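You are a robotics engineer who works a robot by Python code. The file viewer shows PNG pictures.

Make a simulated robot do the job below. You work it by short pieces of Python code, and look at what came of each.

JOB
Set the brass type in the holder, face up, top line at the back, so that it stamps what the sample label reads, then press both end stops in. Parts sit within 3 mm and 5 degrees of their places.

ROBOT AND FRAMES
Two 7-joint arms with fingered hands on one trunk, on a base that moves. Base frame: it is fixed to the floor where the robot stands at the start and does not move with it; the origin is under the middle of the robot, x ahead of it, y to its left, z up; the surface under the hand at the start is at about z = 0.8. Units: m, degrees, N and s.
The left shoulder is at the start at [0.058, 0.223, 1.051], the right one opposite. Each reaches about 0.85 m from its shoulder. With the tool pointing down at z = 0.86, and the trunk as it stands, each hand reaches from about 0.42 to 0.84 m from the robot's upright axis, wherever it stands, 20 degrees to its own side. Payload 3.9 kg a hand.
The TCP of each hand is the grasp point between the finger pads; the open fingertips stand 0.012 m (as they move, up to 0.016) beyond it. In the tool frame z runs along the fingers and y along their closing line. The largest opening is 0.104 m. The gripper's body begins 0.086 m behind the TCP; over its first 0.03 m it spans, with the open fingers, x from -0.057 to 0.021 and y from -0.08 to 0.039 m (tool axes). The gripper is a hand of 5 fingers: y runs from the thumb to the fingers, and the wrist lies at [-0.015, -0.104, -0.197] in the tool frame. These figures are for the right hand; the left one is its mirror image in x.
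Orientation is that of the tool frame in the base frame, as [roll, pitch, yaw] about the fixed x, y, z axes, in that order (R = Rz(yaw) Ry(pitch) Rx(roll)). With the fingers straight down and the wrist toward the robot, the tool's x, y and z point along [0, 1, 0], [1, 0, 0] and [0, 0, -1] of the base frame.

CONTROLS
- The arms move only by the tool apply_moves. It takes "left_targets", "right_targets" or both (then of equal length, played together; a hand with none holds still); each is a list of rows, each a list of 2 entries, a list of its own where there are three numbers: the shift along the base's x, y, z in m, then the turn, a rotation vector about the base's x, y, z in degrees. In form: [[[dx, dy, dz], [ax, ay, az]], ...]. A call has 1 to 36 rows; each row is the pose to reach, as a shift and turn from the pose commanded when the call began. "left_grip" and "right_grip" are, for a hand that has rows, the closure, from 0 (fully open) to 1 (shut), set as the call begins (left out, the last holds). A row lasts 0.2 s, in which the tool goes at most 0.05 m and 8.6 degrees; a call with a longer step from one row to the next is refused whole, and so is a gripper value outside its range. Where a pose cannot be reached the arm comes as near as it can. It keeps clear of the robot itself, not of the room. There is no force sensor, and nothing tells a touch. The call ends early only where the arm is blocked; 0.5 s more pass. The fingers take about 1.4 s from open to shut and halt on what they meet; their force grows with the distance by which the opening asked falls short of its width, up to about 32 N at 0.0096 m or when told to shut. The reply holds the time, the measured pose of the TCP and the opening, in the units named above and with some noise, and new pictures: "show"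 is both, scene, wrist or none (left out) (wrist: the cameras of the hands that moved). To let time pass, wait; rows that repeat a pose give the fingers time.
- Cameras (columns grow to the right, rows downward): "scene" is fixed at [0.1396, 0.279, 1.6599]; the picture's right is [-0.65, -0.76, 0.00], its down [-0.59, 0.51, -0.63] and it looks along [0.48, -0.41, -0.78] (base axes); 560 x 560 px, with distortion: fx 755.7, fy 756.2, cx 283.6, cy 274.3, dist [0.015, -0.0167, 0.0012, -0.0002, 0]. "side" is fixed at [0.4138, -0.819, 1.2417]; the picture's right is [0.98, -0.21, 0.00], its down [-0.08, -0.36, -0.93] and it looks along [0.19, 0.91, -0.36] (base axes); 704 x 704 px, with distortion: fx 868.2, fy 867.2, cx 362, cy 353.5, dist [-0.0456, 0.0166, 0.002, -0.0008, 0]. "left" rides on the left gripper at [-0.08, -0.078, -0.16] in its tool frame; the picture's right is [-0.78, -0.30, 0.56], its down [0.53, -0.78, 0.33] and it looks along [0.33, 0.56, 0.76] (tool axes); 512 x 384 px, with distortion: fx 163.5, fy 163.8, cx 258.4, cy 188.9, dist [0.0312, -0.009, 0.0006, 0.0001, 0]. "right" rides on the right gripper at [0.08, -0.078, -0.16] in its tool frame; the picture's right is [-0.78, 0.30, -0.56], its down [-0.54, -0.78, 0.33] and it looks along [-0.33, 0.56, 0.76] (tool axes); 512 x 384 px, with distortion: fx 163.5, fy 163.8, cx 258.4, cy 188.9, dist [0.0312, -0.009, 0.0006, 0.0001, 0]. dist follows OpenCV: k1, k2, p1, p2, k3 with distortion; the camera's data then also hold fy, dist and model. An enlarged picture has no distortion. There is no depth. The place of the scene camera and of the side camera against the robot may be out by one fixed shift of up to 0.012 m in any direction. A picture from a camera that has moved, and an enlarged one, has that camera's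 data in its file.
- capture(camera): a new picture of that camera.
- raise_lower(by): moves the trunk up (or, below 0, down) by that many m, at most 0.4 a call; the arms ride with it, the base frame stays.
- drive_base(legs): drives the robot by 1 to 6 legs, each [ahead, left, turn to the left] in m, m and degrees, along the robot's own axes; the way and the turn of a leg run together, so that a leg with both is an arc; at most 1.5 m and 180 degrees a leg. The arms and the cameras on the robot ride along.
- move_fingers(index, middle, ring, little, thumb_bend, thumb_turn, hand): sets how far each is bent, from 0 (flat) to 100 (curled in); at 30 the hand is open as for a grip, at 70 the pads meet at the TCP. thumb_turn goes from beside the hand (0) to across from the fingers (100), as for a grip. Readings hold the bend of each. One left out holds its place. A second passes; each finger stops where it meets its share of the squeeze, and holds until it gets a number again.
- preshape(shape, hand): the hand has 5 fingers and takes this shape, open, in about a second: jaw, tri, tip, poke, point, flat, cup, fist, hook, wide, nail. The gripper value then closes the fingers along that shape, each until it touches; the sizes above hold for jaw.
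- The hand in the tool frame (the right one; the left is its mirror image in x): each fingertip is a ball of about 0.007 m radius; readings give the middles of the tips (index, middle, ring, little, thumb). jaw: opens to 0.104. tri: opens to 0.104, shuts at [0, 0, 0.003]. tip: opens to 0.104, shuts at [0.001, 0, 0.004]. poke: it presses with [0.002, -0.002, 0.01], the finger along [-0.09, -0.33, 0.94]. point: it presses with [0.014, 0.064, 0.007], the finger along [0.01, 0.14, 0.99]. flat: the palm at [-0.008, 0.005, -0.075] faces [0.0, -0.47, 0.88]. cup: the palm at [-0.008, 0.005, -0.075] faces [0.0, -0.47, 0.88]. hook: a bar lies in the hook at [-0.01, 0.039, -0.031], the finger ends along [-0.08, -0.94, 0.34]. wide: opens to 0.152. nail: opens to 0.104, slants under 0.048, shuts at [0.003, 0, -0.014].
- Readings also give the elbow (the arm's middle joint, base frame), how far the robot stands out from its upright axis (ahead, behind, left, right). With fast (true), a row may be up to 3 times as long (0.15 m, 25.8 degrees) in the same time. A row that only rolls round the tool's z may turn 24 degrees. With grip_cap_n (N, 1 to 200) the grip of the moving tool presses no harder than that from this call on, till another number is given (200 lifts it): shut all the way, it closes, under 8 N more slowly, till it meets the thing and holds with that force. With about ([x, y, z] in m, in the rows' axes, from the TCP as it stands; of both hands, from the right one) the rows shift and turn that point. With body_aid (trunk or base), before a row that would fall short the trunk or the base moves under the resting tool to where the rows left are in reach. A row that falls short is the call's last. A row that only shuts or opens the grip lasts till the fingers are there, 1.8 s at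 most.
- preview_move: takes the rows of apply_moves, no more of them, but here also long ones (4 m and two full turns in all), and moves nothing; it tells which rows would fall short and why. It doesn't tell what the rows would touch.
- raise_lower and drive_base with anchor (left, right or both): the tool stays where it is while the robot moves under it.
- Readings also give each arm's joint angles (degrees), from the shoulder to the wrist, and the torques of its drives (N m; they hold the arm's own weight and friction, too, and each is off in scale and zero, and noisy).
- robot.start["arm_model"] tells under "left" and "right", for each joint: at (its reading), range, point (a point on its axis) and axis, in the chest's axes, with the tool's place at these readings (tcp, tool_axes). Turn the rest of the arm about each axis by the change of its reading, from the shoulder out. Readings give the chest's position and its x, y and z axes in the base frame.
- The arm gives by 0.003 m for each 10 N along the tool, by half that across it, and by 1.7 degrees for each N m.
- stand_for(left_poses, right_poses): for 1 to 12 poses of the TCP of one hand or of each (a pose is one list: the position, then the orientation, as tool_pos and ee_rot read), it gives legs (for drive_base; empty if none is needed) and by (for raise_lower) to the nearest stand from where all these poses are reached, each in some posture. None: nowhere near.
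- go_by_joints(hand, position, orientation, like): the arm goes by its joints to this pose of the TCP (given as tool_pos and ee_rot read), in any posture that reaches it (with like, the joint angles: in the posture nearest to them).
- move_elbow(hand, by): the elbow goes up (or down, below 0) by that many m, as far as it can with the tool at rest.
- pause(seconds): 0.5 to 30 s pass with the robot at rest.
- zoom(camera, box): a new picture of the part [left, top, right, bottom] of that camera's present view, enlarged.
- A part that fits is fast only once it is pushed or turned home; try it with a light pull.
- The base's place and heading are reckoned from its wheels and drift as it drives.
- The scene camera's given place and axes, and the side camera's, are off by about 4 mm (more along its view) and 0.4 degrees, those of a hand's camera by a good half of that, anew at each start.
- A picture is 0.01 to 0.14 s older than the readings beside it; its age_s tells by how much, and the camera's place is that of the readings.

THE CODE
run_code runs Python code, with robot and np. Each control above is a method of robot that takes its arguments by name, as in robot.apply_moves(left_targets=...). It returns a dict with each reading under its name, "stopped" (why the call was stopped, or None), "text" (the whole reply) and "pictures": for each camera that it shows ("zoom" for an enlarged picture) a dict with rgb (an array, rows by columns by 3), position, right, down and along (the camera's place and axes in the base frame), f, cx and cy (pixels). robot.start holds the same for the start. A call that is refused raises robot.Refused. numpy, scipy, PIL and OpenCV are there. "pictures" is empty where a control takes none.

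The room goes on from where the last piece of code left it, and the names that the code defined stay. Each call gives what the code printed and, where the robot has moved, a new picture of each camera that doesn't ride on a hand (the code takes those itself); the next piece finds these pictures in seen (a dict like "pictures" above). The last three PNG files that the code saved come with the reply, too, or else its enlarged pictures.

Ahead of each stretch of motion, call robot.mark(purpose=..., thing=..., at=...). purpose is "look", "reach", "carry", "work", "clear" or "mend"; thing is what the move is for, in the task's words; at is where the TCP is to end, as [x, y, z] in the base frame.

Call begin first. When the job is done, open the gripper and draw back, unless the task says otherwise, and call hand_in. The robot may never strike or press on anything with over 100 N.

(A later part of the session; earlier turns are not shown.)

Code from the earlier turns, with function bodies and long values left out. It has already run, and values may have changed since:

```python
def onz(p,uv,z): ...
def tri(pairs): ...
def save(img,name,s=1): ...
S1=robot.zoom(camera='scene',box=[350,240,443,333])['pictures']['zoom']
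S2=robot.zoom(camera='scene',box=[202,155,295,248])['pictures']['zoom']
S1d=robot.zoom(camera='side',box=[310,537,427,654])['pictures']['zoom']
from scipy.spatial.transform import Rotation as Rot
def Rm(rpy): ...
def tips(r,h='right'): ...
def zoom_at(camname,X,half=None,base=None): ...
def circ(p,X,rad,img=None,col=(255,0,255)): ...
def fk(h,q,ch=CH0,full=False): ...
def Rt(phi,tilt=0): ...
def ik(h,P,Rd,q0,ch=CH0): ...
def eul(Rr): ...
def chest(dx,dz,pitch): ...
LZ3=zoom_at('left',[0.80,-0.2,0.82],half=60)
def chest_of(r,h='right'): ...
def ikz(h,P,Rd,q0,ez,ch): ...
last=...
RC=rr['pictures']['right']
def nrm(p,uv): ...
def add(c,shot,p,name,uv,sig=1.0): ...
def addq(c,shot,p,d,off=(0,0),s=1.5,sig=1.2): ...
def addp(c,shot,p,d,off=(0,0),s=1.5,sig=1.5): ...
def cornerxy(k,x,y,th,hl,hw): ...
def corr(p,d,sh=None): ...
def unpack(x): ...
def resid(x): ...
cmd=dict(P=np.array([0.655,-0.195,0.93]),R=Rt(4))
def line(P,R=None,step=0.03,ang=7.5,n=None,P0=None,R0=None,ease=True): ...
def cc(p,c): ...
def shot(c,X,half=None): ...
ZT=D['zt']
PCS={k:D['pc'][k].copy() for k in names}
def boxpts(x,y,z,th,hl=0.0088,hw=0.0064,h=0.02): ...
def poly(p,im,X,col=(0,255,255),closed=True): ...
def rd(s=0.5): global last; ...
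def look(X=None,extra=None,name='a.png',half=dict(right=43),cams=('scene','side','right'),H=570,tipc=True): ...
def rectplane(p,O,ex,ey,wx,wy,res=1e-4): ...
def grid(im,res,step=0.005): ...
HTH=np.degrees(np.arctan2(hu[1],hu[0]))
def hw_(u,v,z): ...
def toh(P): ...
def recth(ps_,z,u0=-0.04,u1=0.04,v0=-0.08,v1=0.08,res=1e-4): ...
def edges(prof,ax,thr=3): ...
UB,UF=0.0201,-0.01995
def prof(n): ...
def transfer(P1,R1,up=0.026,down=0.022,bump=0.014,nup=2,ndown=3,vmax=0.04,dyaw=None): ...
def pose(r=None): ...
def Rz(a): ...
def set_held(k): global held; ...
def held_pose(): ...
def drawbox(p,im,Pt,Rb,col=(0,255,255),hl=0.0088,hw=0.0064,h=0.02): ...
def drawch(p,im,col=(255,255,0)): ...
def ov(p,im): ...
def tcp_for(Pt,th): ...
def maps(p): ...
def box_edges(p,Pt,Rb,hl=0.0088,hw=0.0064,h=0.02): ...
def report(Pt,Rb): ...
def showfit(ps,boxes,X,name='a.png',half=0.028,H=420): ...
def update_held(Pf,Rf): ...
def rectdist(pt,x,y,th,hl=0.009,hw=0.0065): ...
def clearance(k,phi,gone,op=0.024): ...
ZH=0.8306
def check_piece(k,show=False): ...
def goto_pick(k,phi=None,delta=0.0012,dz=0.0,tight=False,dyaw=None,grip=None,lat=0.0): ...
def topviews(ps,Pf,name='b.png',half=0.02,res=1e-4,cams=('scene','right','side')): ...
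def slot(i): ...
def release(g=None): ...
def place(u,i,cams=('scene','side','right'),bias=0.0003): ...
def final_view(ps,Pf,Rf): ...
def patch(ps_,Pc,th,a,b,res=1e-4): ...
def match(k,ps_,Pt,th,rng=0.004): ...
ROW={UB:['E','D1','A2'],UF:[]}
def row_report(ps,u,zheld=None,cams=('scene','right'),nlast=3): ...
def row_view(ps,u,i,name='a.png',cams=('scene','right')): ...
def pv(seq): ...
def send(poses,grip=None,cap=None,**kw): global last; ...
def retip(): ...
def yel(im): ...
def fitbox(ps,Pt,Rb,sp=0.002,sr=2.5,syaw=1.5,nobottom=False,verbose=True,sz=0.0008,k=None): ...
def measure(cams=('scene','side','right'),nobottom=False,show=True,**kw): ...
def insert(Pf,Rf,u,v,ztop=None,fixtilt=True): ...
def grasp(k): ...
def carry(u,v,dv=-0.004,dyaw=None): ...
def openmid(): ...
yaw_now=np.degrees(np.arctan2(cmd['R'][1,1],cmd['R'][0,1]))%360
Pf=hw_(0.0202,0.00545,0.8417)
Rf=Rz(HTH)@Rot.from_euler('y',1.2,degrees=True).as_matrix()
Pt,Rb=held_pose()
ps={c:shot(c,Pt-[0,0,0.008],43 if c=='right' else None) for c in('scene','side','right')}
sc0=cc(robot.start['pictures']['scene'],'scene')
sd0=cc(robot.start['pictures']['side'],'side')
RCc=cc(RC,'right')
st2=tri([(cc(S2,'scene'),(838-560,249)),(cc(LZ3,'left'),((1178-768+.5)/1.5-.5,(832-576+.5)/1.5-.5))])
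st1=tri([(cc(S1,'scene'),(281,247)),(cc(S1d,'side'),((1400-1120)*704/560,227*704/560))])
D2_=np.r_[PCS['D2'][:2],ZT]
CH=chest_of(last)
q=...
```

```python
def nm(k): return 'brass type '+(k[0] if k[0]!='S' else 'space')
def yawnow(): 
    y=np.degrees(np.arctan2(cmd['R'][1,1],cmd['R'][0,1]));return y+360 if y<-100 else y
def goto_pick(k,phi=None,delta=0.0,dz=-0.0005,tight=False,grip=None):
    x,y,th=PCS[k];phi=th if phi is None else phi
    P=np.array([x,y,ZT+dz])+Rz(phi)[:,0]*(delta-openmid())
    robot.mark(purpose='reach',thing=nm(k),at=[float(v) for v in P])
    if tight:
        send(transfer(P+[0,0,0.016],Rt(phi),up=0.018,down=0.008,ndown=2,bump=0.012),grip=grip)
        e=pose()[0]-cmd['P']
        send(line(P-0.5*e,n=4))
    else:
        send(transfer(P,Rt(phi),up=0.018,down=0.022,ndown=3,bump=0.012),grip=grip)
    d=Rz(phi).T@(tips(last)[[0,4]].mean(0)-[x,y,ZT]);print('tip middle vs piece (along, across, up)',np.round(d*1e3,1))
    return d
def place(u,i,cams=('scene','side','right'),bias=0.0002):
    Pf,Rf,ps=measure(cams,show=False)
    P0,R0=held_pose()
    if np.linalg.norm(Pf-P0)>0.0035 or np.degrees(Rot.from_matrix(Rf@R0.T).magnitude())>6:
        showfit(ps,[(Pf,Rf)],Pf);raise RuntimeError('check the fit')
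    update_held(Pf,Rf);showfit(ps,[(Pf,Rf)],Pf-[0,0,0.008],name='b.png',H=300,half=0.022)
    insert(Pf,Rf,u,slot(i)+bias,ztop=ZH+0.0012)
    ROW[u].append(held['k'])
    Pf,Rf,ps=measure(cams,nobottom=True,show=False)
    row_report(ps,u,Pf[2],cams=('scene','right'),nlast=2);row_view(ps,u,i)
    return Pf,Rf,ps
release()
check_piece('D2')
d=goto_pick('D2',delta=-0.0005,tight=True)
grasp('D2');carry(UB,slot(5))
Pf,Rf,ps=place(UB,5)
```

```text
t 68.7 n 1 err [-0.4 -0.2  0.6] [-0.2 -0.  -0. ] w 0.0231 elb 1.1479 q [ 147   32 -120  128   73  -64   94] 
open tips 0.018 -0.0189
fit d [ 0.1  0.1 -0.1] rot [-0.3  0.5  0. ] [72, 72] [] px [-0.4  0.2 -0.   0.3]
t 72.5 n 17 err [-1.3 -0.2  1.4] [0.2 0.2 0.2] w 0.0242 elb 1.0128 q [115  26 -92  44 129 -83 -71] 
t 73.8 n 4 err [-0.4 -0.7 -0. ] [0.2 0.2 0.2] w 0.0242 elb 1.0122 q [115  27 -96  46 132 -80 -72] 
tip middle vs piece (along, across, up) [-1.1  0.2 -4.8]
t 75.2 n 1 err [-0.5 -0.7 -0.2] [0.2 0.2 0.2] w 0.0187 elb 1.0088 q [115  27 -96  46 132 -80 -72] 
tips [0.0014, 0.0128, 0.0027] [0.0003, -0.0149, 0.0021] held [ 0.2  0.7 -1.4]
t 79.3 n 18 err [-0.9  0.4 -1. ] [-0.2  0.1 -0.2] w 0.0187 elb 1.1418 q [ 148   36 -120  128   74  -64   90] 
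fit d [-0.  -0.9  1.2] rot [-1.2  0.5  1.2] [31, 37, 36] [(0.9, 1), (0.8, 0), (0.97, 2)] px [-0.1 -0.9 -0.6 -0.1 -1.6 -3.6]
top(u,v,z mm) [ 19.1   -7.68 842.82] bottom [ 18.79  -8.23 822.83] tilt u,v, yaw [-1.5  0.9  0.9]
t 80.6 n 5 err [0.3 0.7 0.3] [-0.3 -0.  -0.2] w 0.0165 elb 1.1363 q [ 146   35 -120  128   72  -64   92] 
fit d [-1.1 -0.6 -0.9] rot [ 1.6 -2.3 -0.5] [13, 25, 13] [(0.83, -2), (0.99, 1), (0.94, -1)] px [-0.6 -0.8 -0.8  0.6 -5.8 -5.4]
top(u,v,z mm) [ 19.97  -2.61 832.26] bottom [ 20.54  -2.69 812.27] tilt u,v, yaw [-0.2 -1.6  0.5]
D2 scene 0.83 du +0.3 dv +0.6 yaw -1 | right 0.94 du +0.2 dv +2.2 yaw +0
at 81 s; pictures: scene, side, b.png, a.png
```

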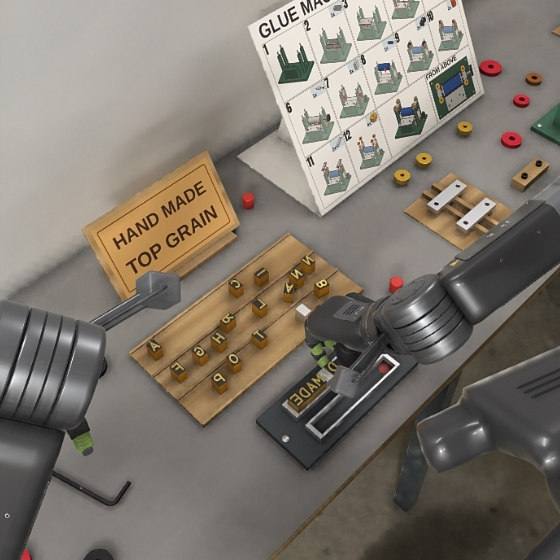

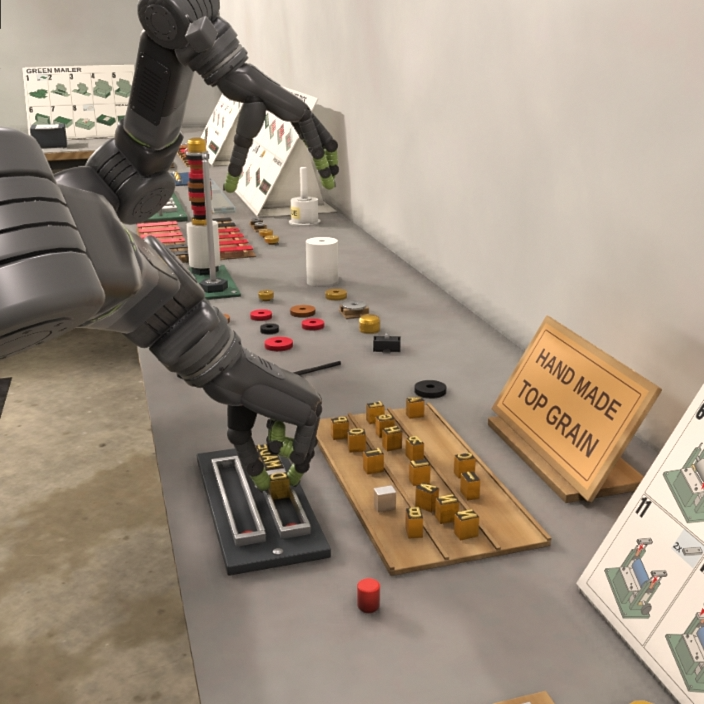

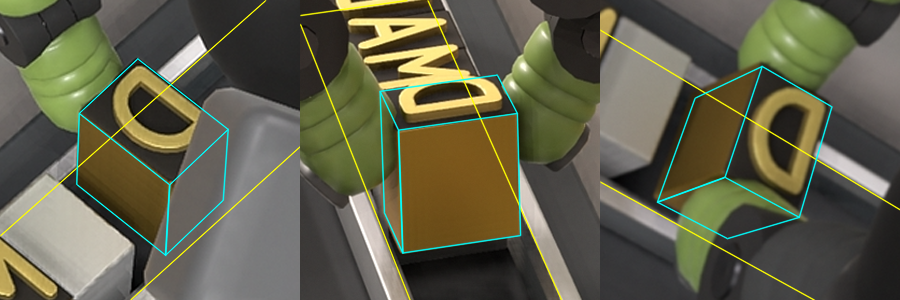

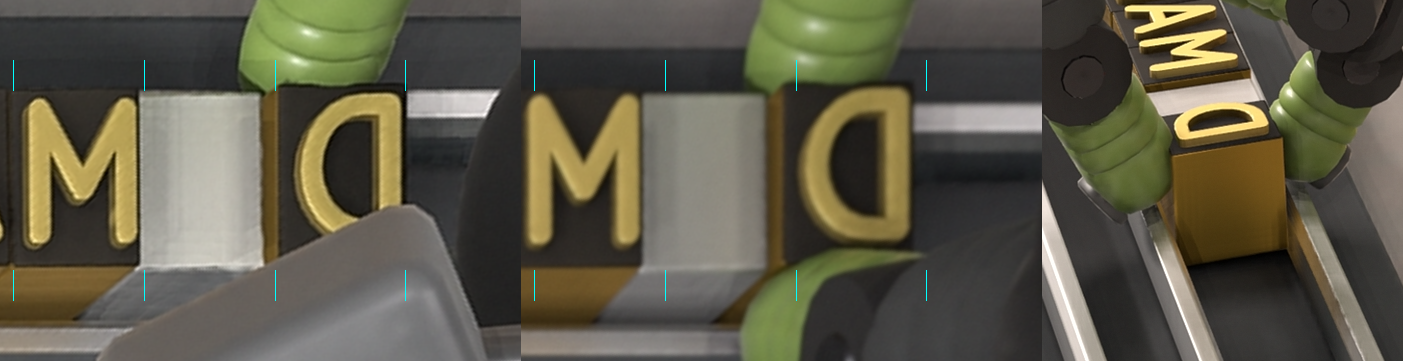

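```python
release()
check_piece('N1')
d=goto_pick('N1',delta=0.001,dz=0.0,tight=True)
grasp('N1');carry(UB,slot(6))
Pf,Rf,ps=place(UB,6,bias=0.0)
```

```text
t 82.0 n 1 err [0.5 1.2 0.5] [-0.2 -0.  -0.1] w 0.0227 elb 1.1363 q [ 146   35 -120  128   72  -64   92] 
open tips 0.0185 -0.0191
fit d [ 0.  0. -0.] rot [-0.5  0.3  0.1] [69, 61] [] px [-0.5 -0.4 -0.3  0.3]
t 84.7 n 11 err [-0.5  0.4  1.3] [-0.1 -0.  -0.2] w 0.0236 elb 1.1061 q [ 140   37 -122   99   82  -54   61] 
t 86.0 n 4 err [-0.  -0.3 -0.8] [-0.1 -0.  -0.2] w 0.0236 elb 1.0999 q [ 139   37 -123  100   79  -53   63] 
tip middle vs piece (along, across, up) [ 0.8 -0.6 -5. ]
t 87.3 n 1 err [-0.  -0.1 -0.8] [-0.1 -0.  -0.2] w 0.0149 elb 1.0999 q [ 139   37 -123  100   79  -53   63] 
tips [-0.0002, 0.0134, 0.0044] [0.0004, -0.014, 0.0034] held [ 0.3 -1.5 -1.4]
t 90.1 n 12 err [-1.3 -0.2  0.4] [-0.2 -0.   0.3] w 0.0149 elb 1.1292 q [ 146   40 -118  129   73  -66   88] 
fit d [ 0.3 -0.2 -0.4] rot [-0.9 -0.5 -0.3] [37, 40, 38] [(0.99, 0), (0.99, 0), (0.98, 0)] px [-0.5 -1.  -0.8  0.5 -5.7 -5.1]
top(u,v,z mm) [ 19.02 -20.56 842.58] bottom [ 19.15 -20.92 822.59] tilt u,v, yaw [-1.  -0.4 -0. ]
t 91.4 n 5 err [-0.7 -0.3  0.4] [-0.2 -0.1  0.2] w 0.0148 elb 1.1246 q [ 144   39 -118  129   71  -66   90] 
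fit d [-0.2  0.2  0.4] rot [ 0.4 -0.8  0.2] [14, 25, 13] [(0.99, 0), (0.97, 1), (0.99, 0)] px [ 0.3  0.   0.2 -0.2 -4.2 -0.7]
top(u,v,z mm) [ 19.82 -16.06 832.19] bottom [ 20.29 -16.3  812.2 ] tilt u,v, yaw [-0.7 -1.3  0.1]
D2 scene 0.99 du +0.4 dv +0.3 yaw +1 | right 0.98 du +0.3 dv +1.3 yaw +0
N1 scene 0.99 du -0.4 dv +0.1 yaw +0 | right 0.99 du -0.7 dv +1.0 yaw +0
at 91 s; pictures: scene, side, b.png, a.png
```

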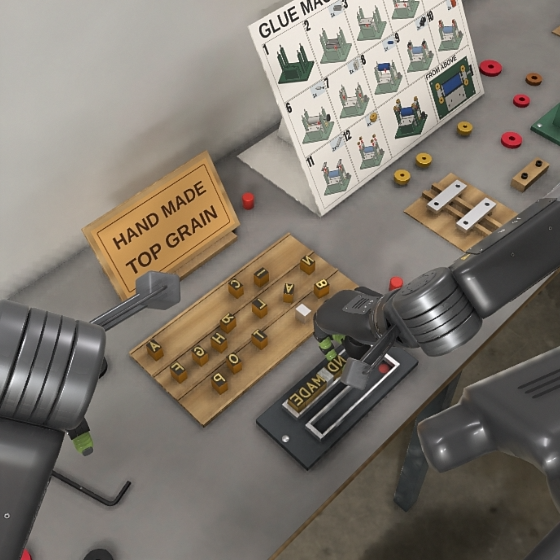

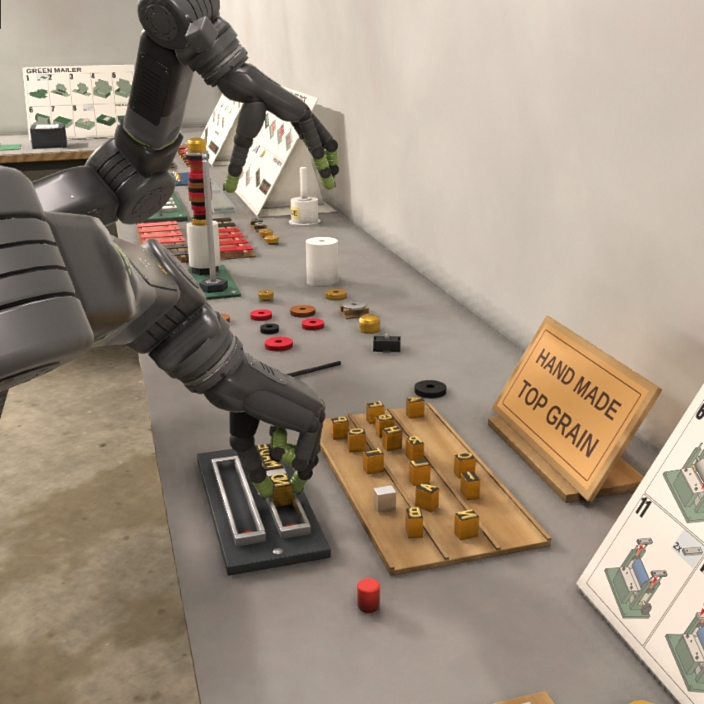

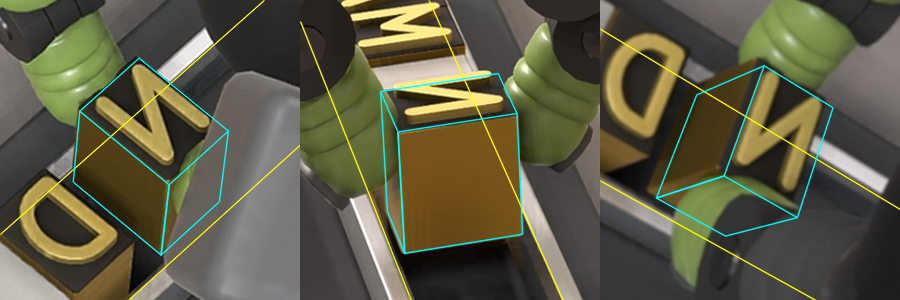

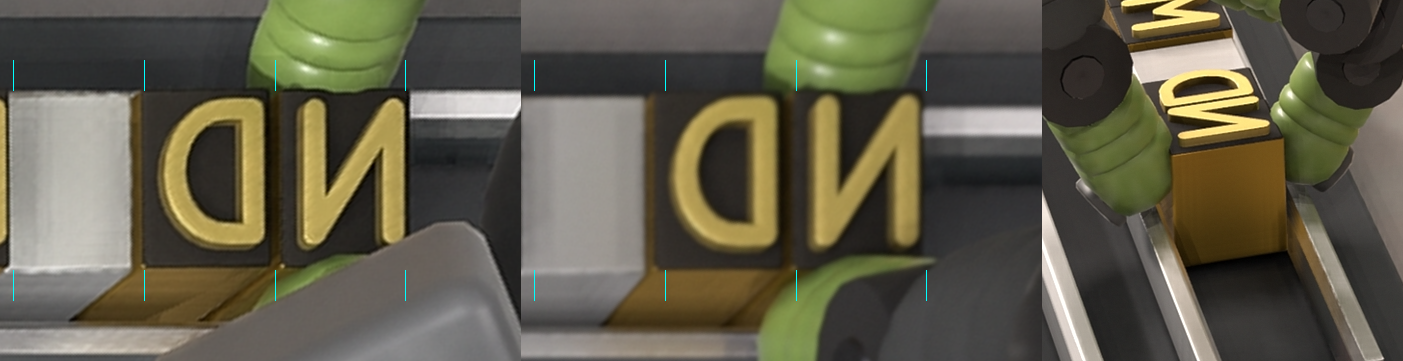

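```python
def place(u,i,cams=('scene','side','right'),bias=0.0):
    Pf,Rf,ps=measure(cams,show=False)
    P0,R0=held_pose()
    if np.linalg.norm(Pf-P0)>0.0035 or np.degrees(Rot.from_matrix(Rf@R0.T).magnitude())>6:
        showfit(ps,[(Pf,Rf)],Pf);raise RuntimeError('check the fit')
    update_held(Pf,Rf)
    insert(Pf,Rf,u,slot(i)+bias,ztop=ZH+0.0007)
    ROW[u].append(held['k'])
    Pf,Rf,ps=measure(cams,nobottom=True,show=False)
    row_report(ps,u,Pf[2],cams=('scene','right'),nlast=2);row_view(ps,u,i)
    return Pf,Rf,ps
def pv_pick(k,u,i):
    X=np.r_[PCS[k][:2],ZT];ph=PCS[k][2];a=cmd['P'];b=hw_(u,slot(i),ZH)
    seq=[(a+(X-a)*t+[0,0,0.033],5+(ph-5)*t) for t in np.linspace(0,1,7)]+[(X-[0,0,0.002],ph)]+[(X+(b-X)*t+[0,0,0.04],ph+(5-ph)*t) for t in np.linspace(0,1,7)]+[(b,5)]
    return 'every row' in pv(seq)
assert pv_pick('A3',UB,7)
release()
check_piece('A3')
d=goto_pick('A3')
grasp('A3');carry(UB,slot(7))
Pf,Rf,ps=place(UB,7)
```

```text
every row is in reach
t 93.0 n 1 err [-0.9 -0.4  0.5] [-0.2 -0.   0.3] w 0.0214 elb 1.1255 q [ 144   39 -118  129   71  -66   90] 
open tips 0.0182 -0.0193
fit d [ 0.2  0.1 -0.1] rot [-0.6  0.3  0. ] [36, 72] [] px [-0.6  0.  -0.2  0.5]
t 97.9 n 23 err [-0.  -0.3  0.5] [0.2 0.3 0.2] w 0.0214 elb 1.0046 q [ 113   18  -91   40  129 -105 -102] 
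tip middle vs piece (along, across, up) [-0.2 -0.1 -3.6]
t 99.3 n 1 err [-0.  -0.1  0.6] [0.2 0.3 0.2] w 0.0126 elb 1.0046 q [ 113   18  -91   40  129 -105 -102] 
tips [0.0011, 0.0136, 0.0037] [0.0, -0.0153, 0.0028] held [-0.1 -0.5  0.1]
t 104.3 n 23 err [ 0.1  1.1 -0.5] [-0.1 -0.  -0.1] w 0.0126 elb 1.1292 q [ 148   42 -120  129   74  -64   86] 
fit d [-0.2 -1.9  1.1] rot [-0.5  1.6  0.7] [37, 37, 37] [(0.99, 1), (0.82, -1), (0.97, 1)] px [-0.3 -0.8 -0.7 -0.1  3.6 -0.6]
top(u,v,z mm) [ 19.93 -34.12 843.26] bottom [ 19.25 -34.31 823.27] tilt u,v, yaw [-0.5  2.   0.7]
t 105.4 n 5 err [ 0.4 -0.5  0.9] [-0.2  0.2 -0.1] w 0.0125 elb 1.125 q [ 147   42 -121  131   70  -64   90] 
fit d [-0.4  0.8 -0.5] rot [ 0.5 -1.6  0. ] [14, 26, 12] [(0.99, 0), (0.98, 1), (0.99, 0)] px [-0.3 -0.3 -0.4  0.4 -2.9 -8.5]
top(u,v,z mm) [ 20.11 -29.47 832.2 ] bottom [ 20.51 -29.38 812.2 ] tilt u,v, yaw [ 0.2 -1.1  0.7]
N1 scene 0.99 du -0.3 dv -0.1 yaw +0 | right 0.99 du +0.9 dv +1.0 yaw +0
A3 scene 0.99 du +0.1 dv -0.2 yaw +1 | right 0.99 du +1.3 dv +0.9 yaw +0
at 105 s; pictures: scene, side, a.png
```

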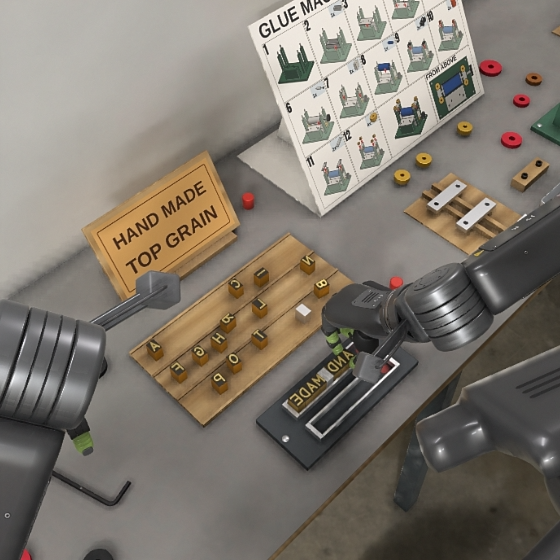

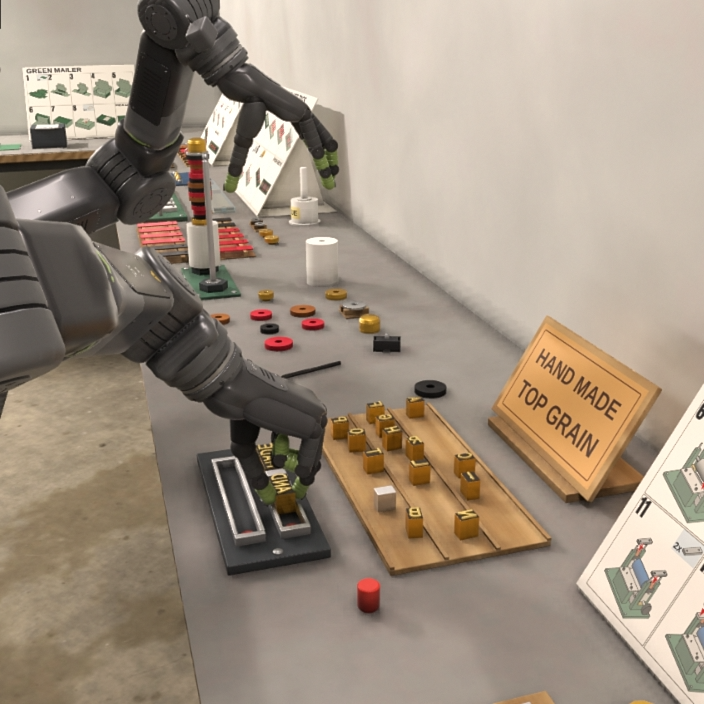

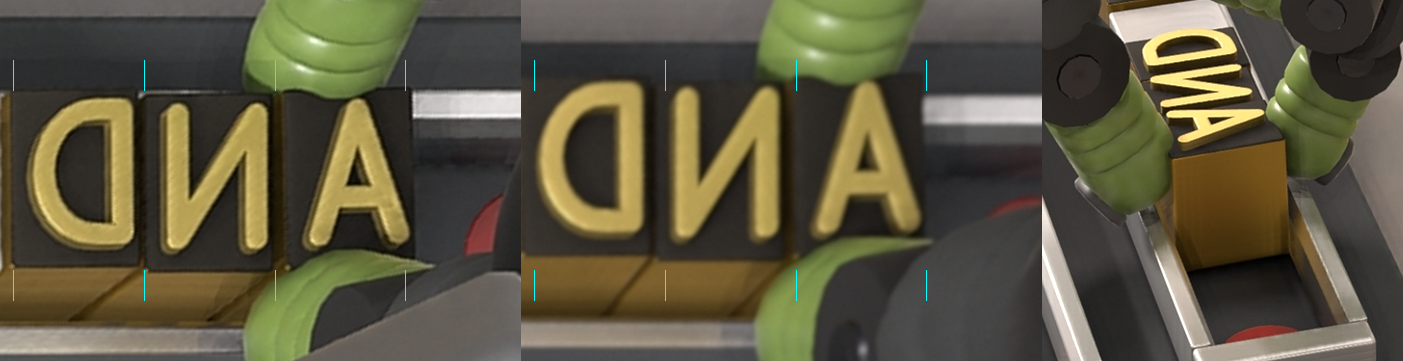

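```python
release()
check_piece('H')
d=goto_pick('H',delta=0.0016,dz=0.0,tight=True)
grasp('H');carry(UB,slot(8))
Pf,Rf,ps=place(UB,8,bias=0.0001)
```

```text
t 107.0 n 1 err [ 0.3 -0.4  1.1] [-0.2  0.2 -0.1] w 0.0213 elb 1.125 q [ 147   42 -121  131   70  -64   90] 
open tips 0.0193 -0.0192
fit d [-0.2 -0.1 -0.1] rot [-0.3  0.3  1.8] [72, 68] [] px [-0.2  0.2  0.1  0.3]
t 109.8 n 11 err [0.7 0.7 0.7] [-0.   0.3  0. ] w 0.0213 elb 1.1179 q [ 137   18 -116   93   82  -57   71] 
t 111.6 n 4 err [1.5 1.1 1.4] [-0.   0.2  0. ] w 0.0213 elb 1.1133 q [ 137   18 -117   94   80  -56   73] 
tip middle vs piece (along, across, up) [ 2.9  0.7 -2.6]
t 112.9 n 1 err [1.4 1.3 1.1] [-0.   0.3  0. ] w 0.0124 elb 1.111 q [ 137   18 -117   94   80  -56   73] 
tips [0.0015, 0.0127, 0.0045] [0.0001, -0.0149, 0.0033] held [-0.8 -2.8  0.8]
t 116.6 n 12 err [-0.8  0.5  1.3] [-0.1  0.2  0. ] w 0.0124 elb 1.1163 q [ 147   45 -118  130   74  -66   82] 
fit d [ 0.  -0.2  0.7] rot [-0.8  0.6  1.9] [37, 36, 37] [(0.99, 1), (0.94, 0), (0.98, 0)] px [-0.4 -1.2 -0.8  0.1 -5.9 -4.1]
top(u,v,z mm) [ 19.3  -46.09 844.57] bottom [ 19.12 -46.4  824.57] tilt u,v, yaw [-0.9  0.6  1.9]
t 118.0 n 5 err [-1.1 -0.6 -0.4] [-0.2  0.3  0. ] w 0.0131 elb 1.1103 q [ 145   44 -118  130   72  -67   87] 
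fit d [0.6 0.9 1.7] rot [ 0.6 -0.9 -0.8] [10, 23, 1] [(0.9, -2), (0.98, -4), (0.99, -2)] px [-0.2 -0.9 -0.5 -0.3 -3.8 -1.2]
top(u,v,z mm) [ 20.15 -41.98 831.28] bottom [ 20.25 -42.15 811.28] tilt u,v, yaw [-0.5 -0.3 -0.8]
A3 scene 0.99 du +0.3 dv +0.2 yaw -1 | right 0.99 du -0.1 dv +1.3 yaw -1
H scene 0.90 du +0.4 dv +0.3 yaw -2 | right 0.99 du -0.2 dv +1.3 yaw -2
at 118 s; pictures: scene, side, a.png
```

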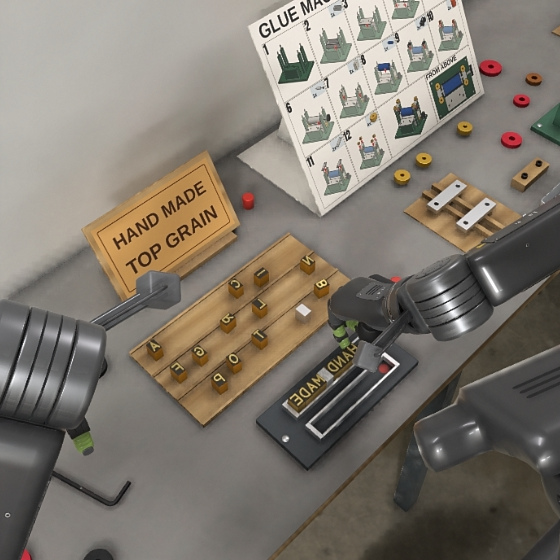

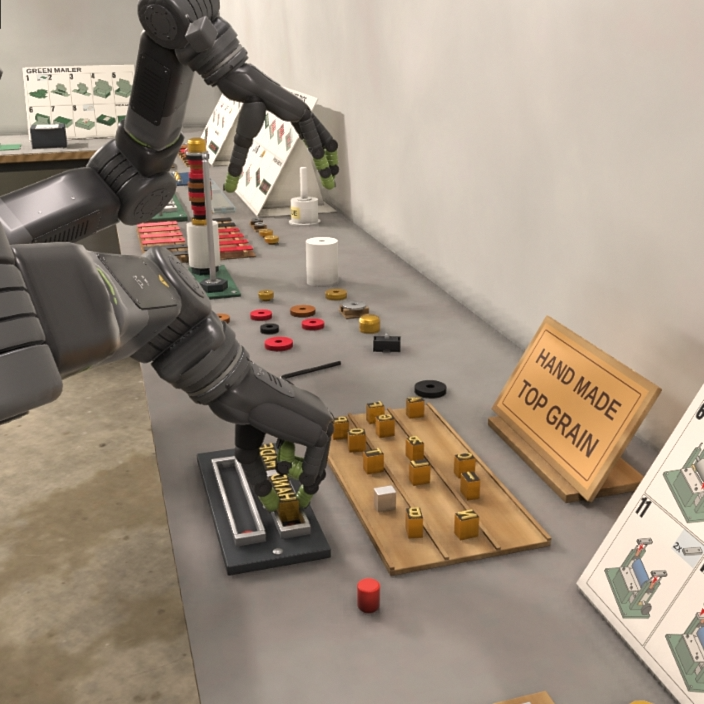

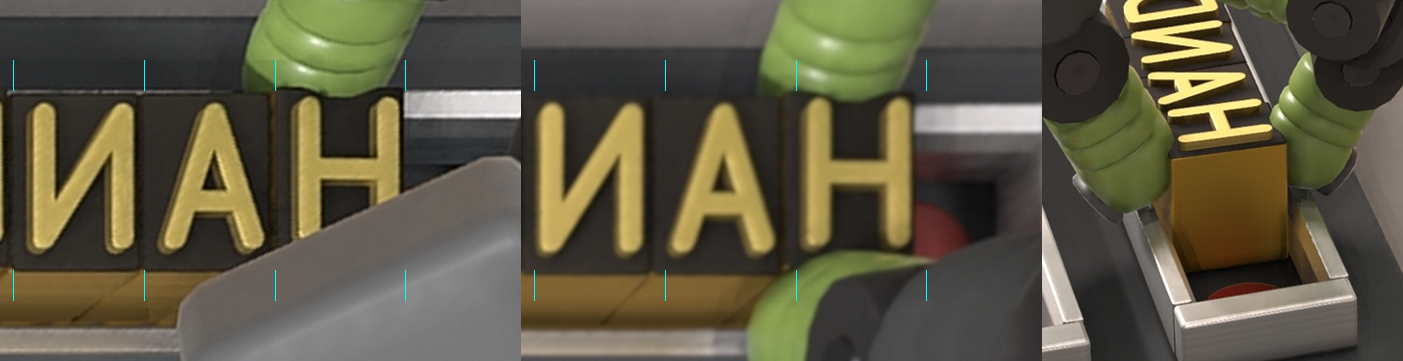

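```python
release()
check_piece('N2')
assert pv_pick('N2',UF,0)
d=goto_pick('N2')
grasp('N2');carry(UF,slot(0),dv=-0.003)
Pf,Rf,ps=place(UF,0,bias=0.0)
```

```text
t 119.6 n 1 err [-1.4 -0.5 -0.5] [-0.2  0.3  0. ] w 0.0217 elb 1.1103 q [ 145   44 -118  130   72  -67   87] 
open tips 0.0192 -0.0185
fit d [-0.1  0.1 -0. ] rot [-0.5  0.3  0.6] [72, 72] [] px [-0.5 -0.1 -0.2  0.3]
every row is in reach
t 122.6 n 12 err [ 1.9 -0.3  0.1] [ 0.1 -0.2  0.1] w 0.0218 elb 1.0793 q [ 134   43 -118   97   80  -53   52] 
tip middle vs piece (along, across, up) [ 1.9 -1.  -4.2]
t 123.9 n 1 err [ 1.8 -0.2  0.1] [ 0.1 -0.2  0.1] w 0.016 elb 1.0793 q [ 134   43 -118   97   80  -53   52] 
tips [0.0006, 0.0122, 0.004] [0.0004, -0.0167, 0.0019] held [ 0.5 -1.4 -0.4]
t 127.1 n 14 err [1.4 1.1 0.1] [ 0.2  0.1 -0.1] w 0.0139 elb 1.156 q [ 147   26 -112  131   77  -70  103] 
fit d [-1.5  0.1 -0.4] rot [-1.  -0.1 -0.2] [16, 44, 12] [(0.99, 0), (0.97, -1), (0.99, 0)] px [ 0.3  0.1  0.2  0.  -5.  -1.1]
top(u,v,z mm) [-18.9   60.41 842.35] bottom [-18.99  60.1  822.36] tilt u,v, yaw [-0.9  0.3 -0.3]
t 128.3 n 5 err [ 1.8 -0.3  0.4] [ 0.1  0.1 -0.1] w 0.0139 elb 1.1492 q [ 145   24 -112  131   75  -70  105] 
fit d [-1.   1.3 -0.1] rot [-1.8  0.2  0.4] [0, 21, 1] [(0.99, 0), (0.89, 0), (0.98, 0)] px [-0.2 -0.  -0.2  0.1  0.4 -1.8]
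top(u,v,z mm) [-19.81  62.96 831.42] bottom [-20.02  62.01 811.44] tilt u,v, yaw [-2.7  0.6  0.1]
N2 scene 0.99 du +0.2 dv +0.8 yaw +0 | right 0.98 du +0.4 dv +0.9 yaw +0
at 128 s; pictures: scene, side, a.png
```

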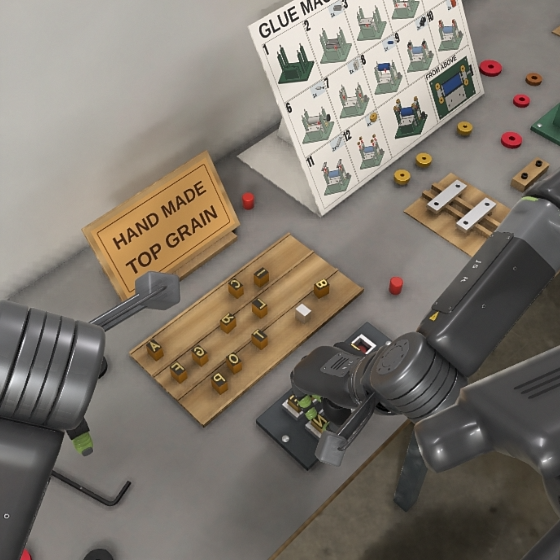

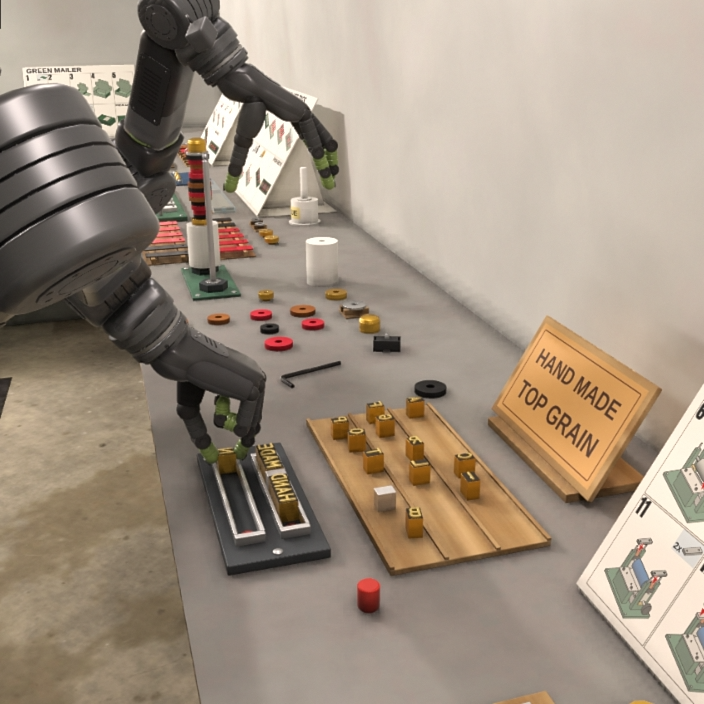

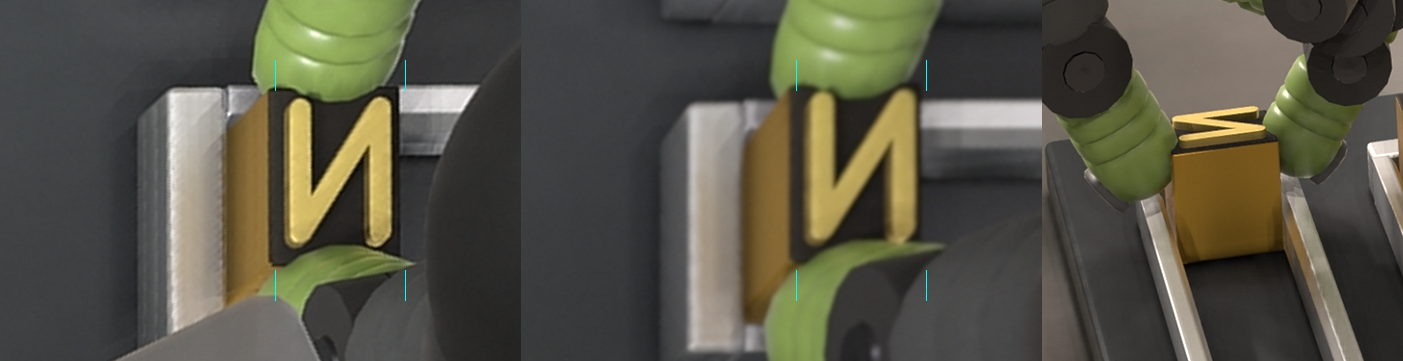

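```python
assert pv_pick('I',UF,1)
release()
check_piece('I')
d=goto_pick('I',delta=-0.0007,tight=True)
grasp('I');carry(UF,slot(1))
Pf,Rf,ps=place(UF,1)
```

```text
every row is in reach
t 129.9 n 1 err [1.3 0.9 0.2] [ 0.2  0.1 -0.1] w 0.0216 elb 1.1492 q [ 145   24 -112  131   75  -70  105] 
open tips 0.0197 -0.0189
fit d [ 0.1  0.  -0.1] rot [-0.2  0.4  0.8] [72, 69] [] px [-0.4  0.  -0.1  0.4]
t 133.6 n 17 err [ 1.  -1.2  0.5] [-0.3  0.1  0.2] w 0.0217 elb 1.0097 q [114  23 -90  46 127 -84 -70] 
t 134.9 n 4 err [-0.4 -0.1  0.3] [-0.3  0.1  0.1] w 0.0217 elb 1.004 q [113  24 -90  48 126 -82 -70] 
tip middle vs piece (along, across, up) [-0.2  1.  -4. ]
t 136.3 n 1 err [-0.5 -0.5  0.4] [-0.3  0.1  0.1] w 0.0144 elb 1.004 q [113  24 -90  48 126 -82 -70] 
tips [0.0003, 0.0122, 0.0035] [-0.0001, -0.0162, 0.0035] held [-1.   0.9 -0.3]
t 140.3 n 18 err [-0.3  0.9  1.8] [0.1 0.1 0.2] w 0.0138 elb 1.1605 q [ 149   27 -114  132   77  -68  102] 
fit d [-0.3 -0.3 -0.9] rot [-0.1  1.9  0. ] [26, 47, 35] [(0.99, 0), (0.98, -3), (0.99, 0)] px [-0.3 -0.6 -0.6  0.5 -7.  -5.1]
top(u,v,z mm) [-19.52  45.75 843.55] bottom [-20.1   45.79 823.56] tilt u,v, yaw [0.1 1.7 0.2]
t 141.7 n 5 err [0.5 0.  0.9] [0.1 0.1 0.2] w 0.0138 elb 1.1605 q [ 147   26 -116  132   74  -67  105] 
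fit d [-0.5  0.2  0.6] rot [ 0.1 -1.1 -0.2] [14, 24, 6] [(0.99, -1), (0.99, -2), (0.97, -1)] px [-0.5 -0.6 -0.8  0.1  0.6 -5.3]
top(u,v,z mm) [-19.49  48.97 830.92] bottom [-19.7   49.   810.92] tilt u,v, yaw [ 0.1  0.6 -0. ]
N2 scene 1.00 du -0.0 dv +0.0 yaw +0 | right 0.98 du +0.8 dv +0.4 yaw +0
I scene 0.99 du +0.7 dv -0.2 yaw +0 | right 0.97 du +1.5 dv +0.1 yaw -1
at 142 s; pictures: scene, side, a.png
```

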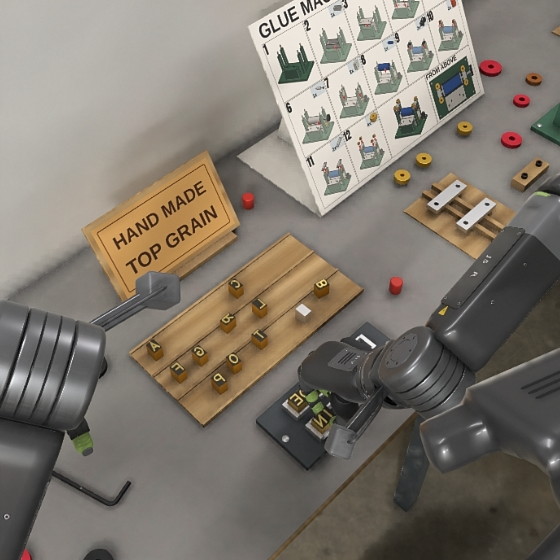

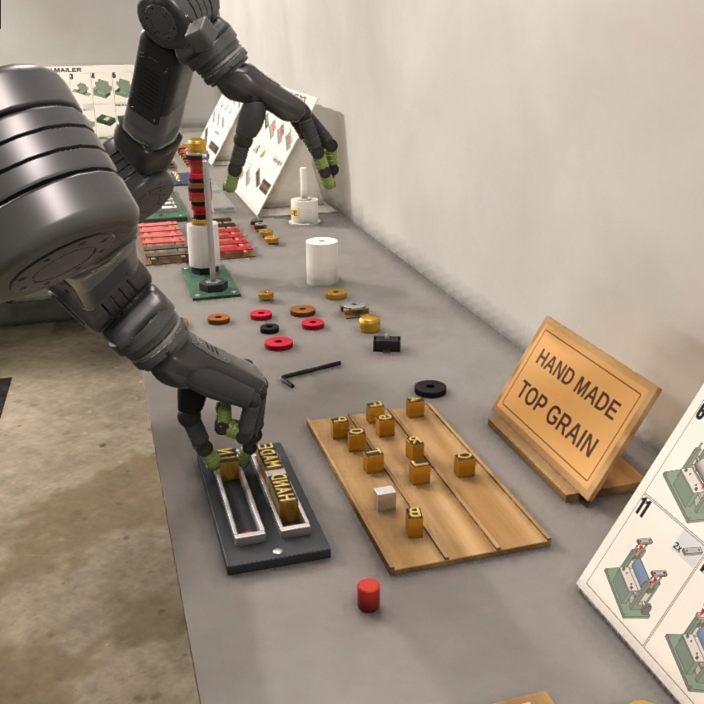

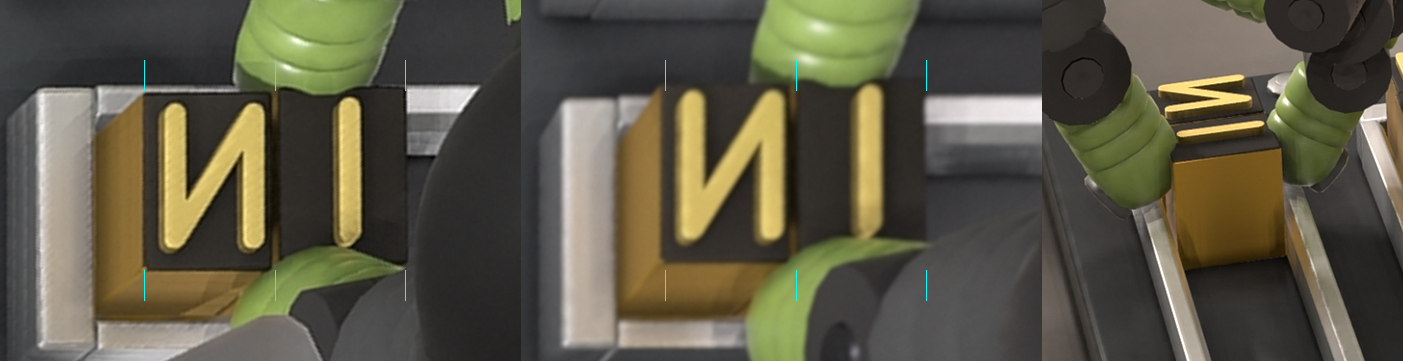

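```python
assert pv_pick('A1',UF,2)
release()
check_piece('A1')
d=goto_pick('A1')
grasp('A1');carry(UF,slot(2))
Pf,Rf,ps=place(UF,2)
```

```text
every row is in reach
t 143.1 n 1 err [0.6 0.2 0.5] [0.1 0.1 0.2] w 0.023 elb 1.158 q [ 147   26 -116  132   74  -67  105] 
open tips 0.0173 -0.0195
fit d [-0.1  0.1 -0.1] rot [-0.2  0.2  0.5] [72, 71] [] px [-0.1  0.3  0.2  0.2]
t 147.1 n 14 err [0.2 1.1 0.2] [ 0.1  0.1 -0.2] w 0.0234 elb 1.0968 q [ 131    2 -116   73   85  -58   71] 
tip middle vs piece (along, across, up) [ 0.3  1.  -3.9]
t 148.5 n 1 err [ 0.1 -0.4 -0.4] [ 0.1  0.2 -0.2] w 0.013 elb 1.097 q [ 131    2 -116   73   85  -58   71] 
tips [0.0005, 0.0123, 0.0042] [-0.0004, -0.015, 0.0037] held [ 0.4 -1.2 -0.9]
t 152.3 n 14 err [ 0.9 -0.9  0.2] [ 0.1  0.1 -0. ] w 0.0129 elb 1.1599 q [ 150   30 -116  133   76  -67  101] 
fit d [-1.2 -1.3  0.1] rot [ 0.1 -0.4  0.4] [18, 46, 20] [(0.99, 1), (0.82, 1), (0.99, 0)] px [-0.3 -0.3 -0.6  0.3  4.5 -6.5]
top(u,v,z mm) [-20.47  29.85 842.87] bottom [-20.3   29.86 822.87] tilt u,v, yaw [ 0.  -0.5  0.3]
t 153.5 n 5 err [ 0.9 -0.4 -0.3] [-0.   0.1 -0. ] w 0.0136 elb 1.1583 q [ 148   28 -116  133   74  -67  104] 
fit d [ 0.2 -0.6  1.1] rot [-0.6  1.4 -0.8] [13, 24, 13] [(1.0, -1), (0.98, -3), (0.99, -1)] px [-0.3 -0.9 -0.6 -0.  -4.1 -2.8]
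top(u,v,z mm) [-19.5   35.41 831.83] bottom [-19.83  35.24 811.83] tilt u,v, yaw [-0.5  1.  -0.4]
I scene 1.00 du +0.6 dv -0.4 yaw +0 | right 0.98 du +0.4 dv +0.6 yaw -1
A1 scene 0.99 du +0.7 dv -0.9 yaw +0 | right 0.99 du +0.5 dv +0.2 yaw -1
at 154 s; pictures: scene, side, a.png
```

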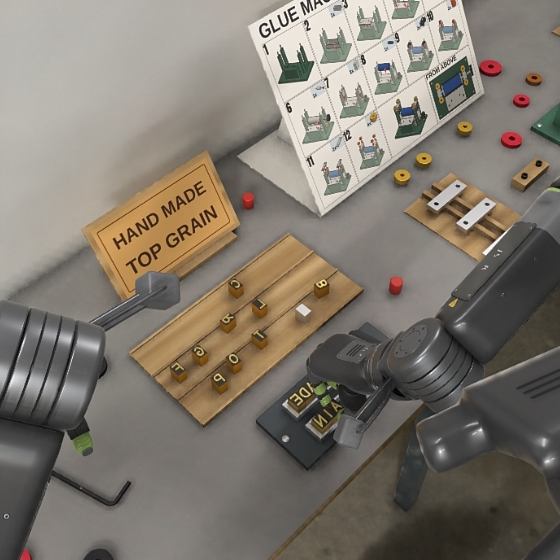

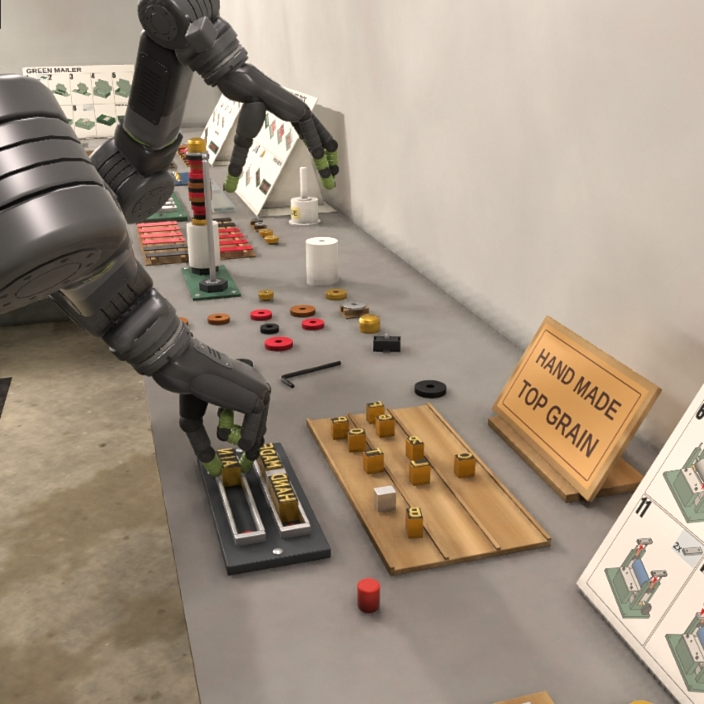

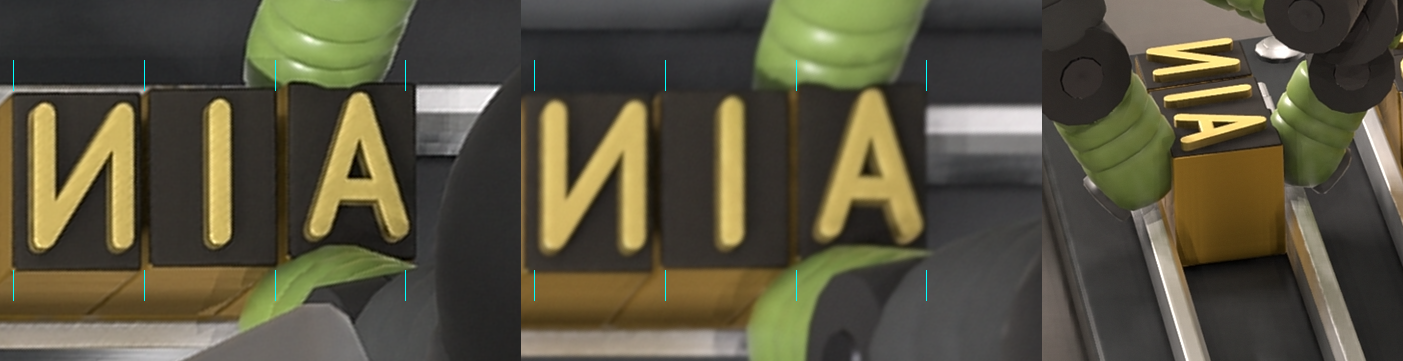

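```python
assert pv_pick('R',UF,3)
release()
check_piece('R')
d=goto_pick('R')
grasp('R');carry(UF,slot(3),dv=-0.0045)
Pf,Rf,ps=place(UF,3,bias=0.0003)
```

```text
every row is in reach
t 155.1 n 1 err [-1.   0.6  0.8] [ 0.1  0.1 -0. ] w 0.0236 elb 1.1592 q [ 148   28 -116  133   74  -67  104] 
open tips 0.0191 -0.0192
fit d [-0.3  0.  -0.1] rot [-0.2  0.5  2.3] [72, 58] [] px [-0.3  0.1 -0.1  0.4]
t 159.4 n 19 err [-0.1  0.2 -1.2] [0.1 0.1 0.2] w 0.0245 elb 1.009 q [114  20 -93  57 129 -75 -64] 
tip middle vs piece (along, across, up) [ 0.1 -0.2 -5.1]
t 160.8 n 1 err [ 0.2  0.3 -0.9] [-0.   0.1  0.2] w 0.016 elb 1.009 q [114  19 -93  57 129 -75 -64] 
tips [-0.0005, 0.0139, 0.0028] [0.0002, -0.014, 0.0034] held [ 0.3 -0.4 -1.4]
t 165.0 n 19 err [-0.6 -1.3  0.3] [-0.3  0.2  0.2] w 0.0161 elb 1.1543 q [ 150   33 -116  135   76  -67   99] 
fit d [-0.4 -0.7  0.8] rot [-0.2  1.   3.2] [20, 42, 23] [(0.99, 2), (0.95, 1), (0.98, 2)] px [-0.4 -0.9 -0.7  0.1 -2.  -4.2]
top(u,v,z mm) [-20.94  16.6  843.73] bottom [-21.34  16.4  823.74] tilt u,v, yaw [-0.5  1.2  3.4]
t 166.5 n 5 err [-0.5  0.3  1.4] [ 0.  -0.1  0.3] w 0.016 elb 1.1575 q [ 148   30 -117  134   74  -69  106] 
fit d [ 0.2 -1.3 -1.1] rot [-0.7 -0.2 -0.2] [1, 21, 1] [(0.99, -3), (0.97, -4), (0.98, -3)] px [-0.6 -0.5 -0.3  0.5 -5.4  5.5]
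top(u,v,z mm) [-19.74  22.9  831.33] bottom [-20.    22.59 811.34] tilt u,v, yaw [-0.9  0.7 -0.2]
A1 scene 1.00 du +0.4 dv -0.1 yaw -1 | right 0.98 du -1.5 dv +0.7 yaw -1
R scene 0.99 du +0.4 dv -0.0 yaw -3 | right 0.98 du -1.4 dv +0.8 yaw -3
at 167 s; pictures: scene, side, a.png
```

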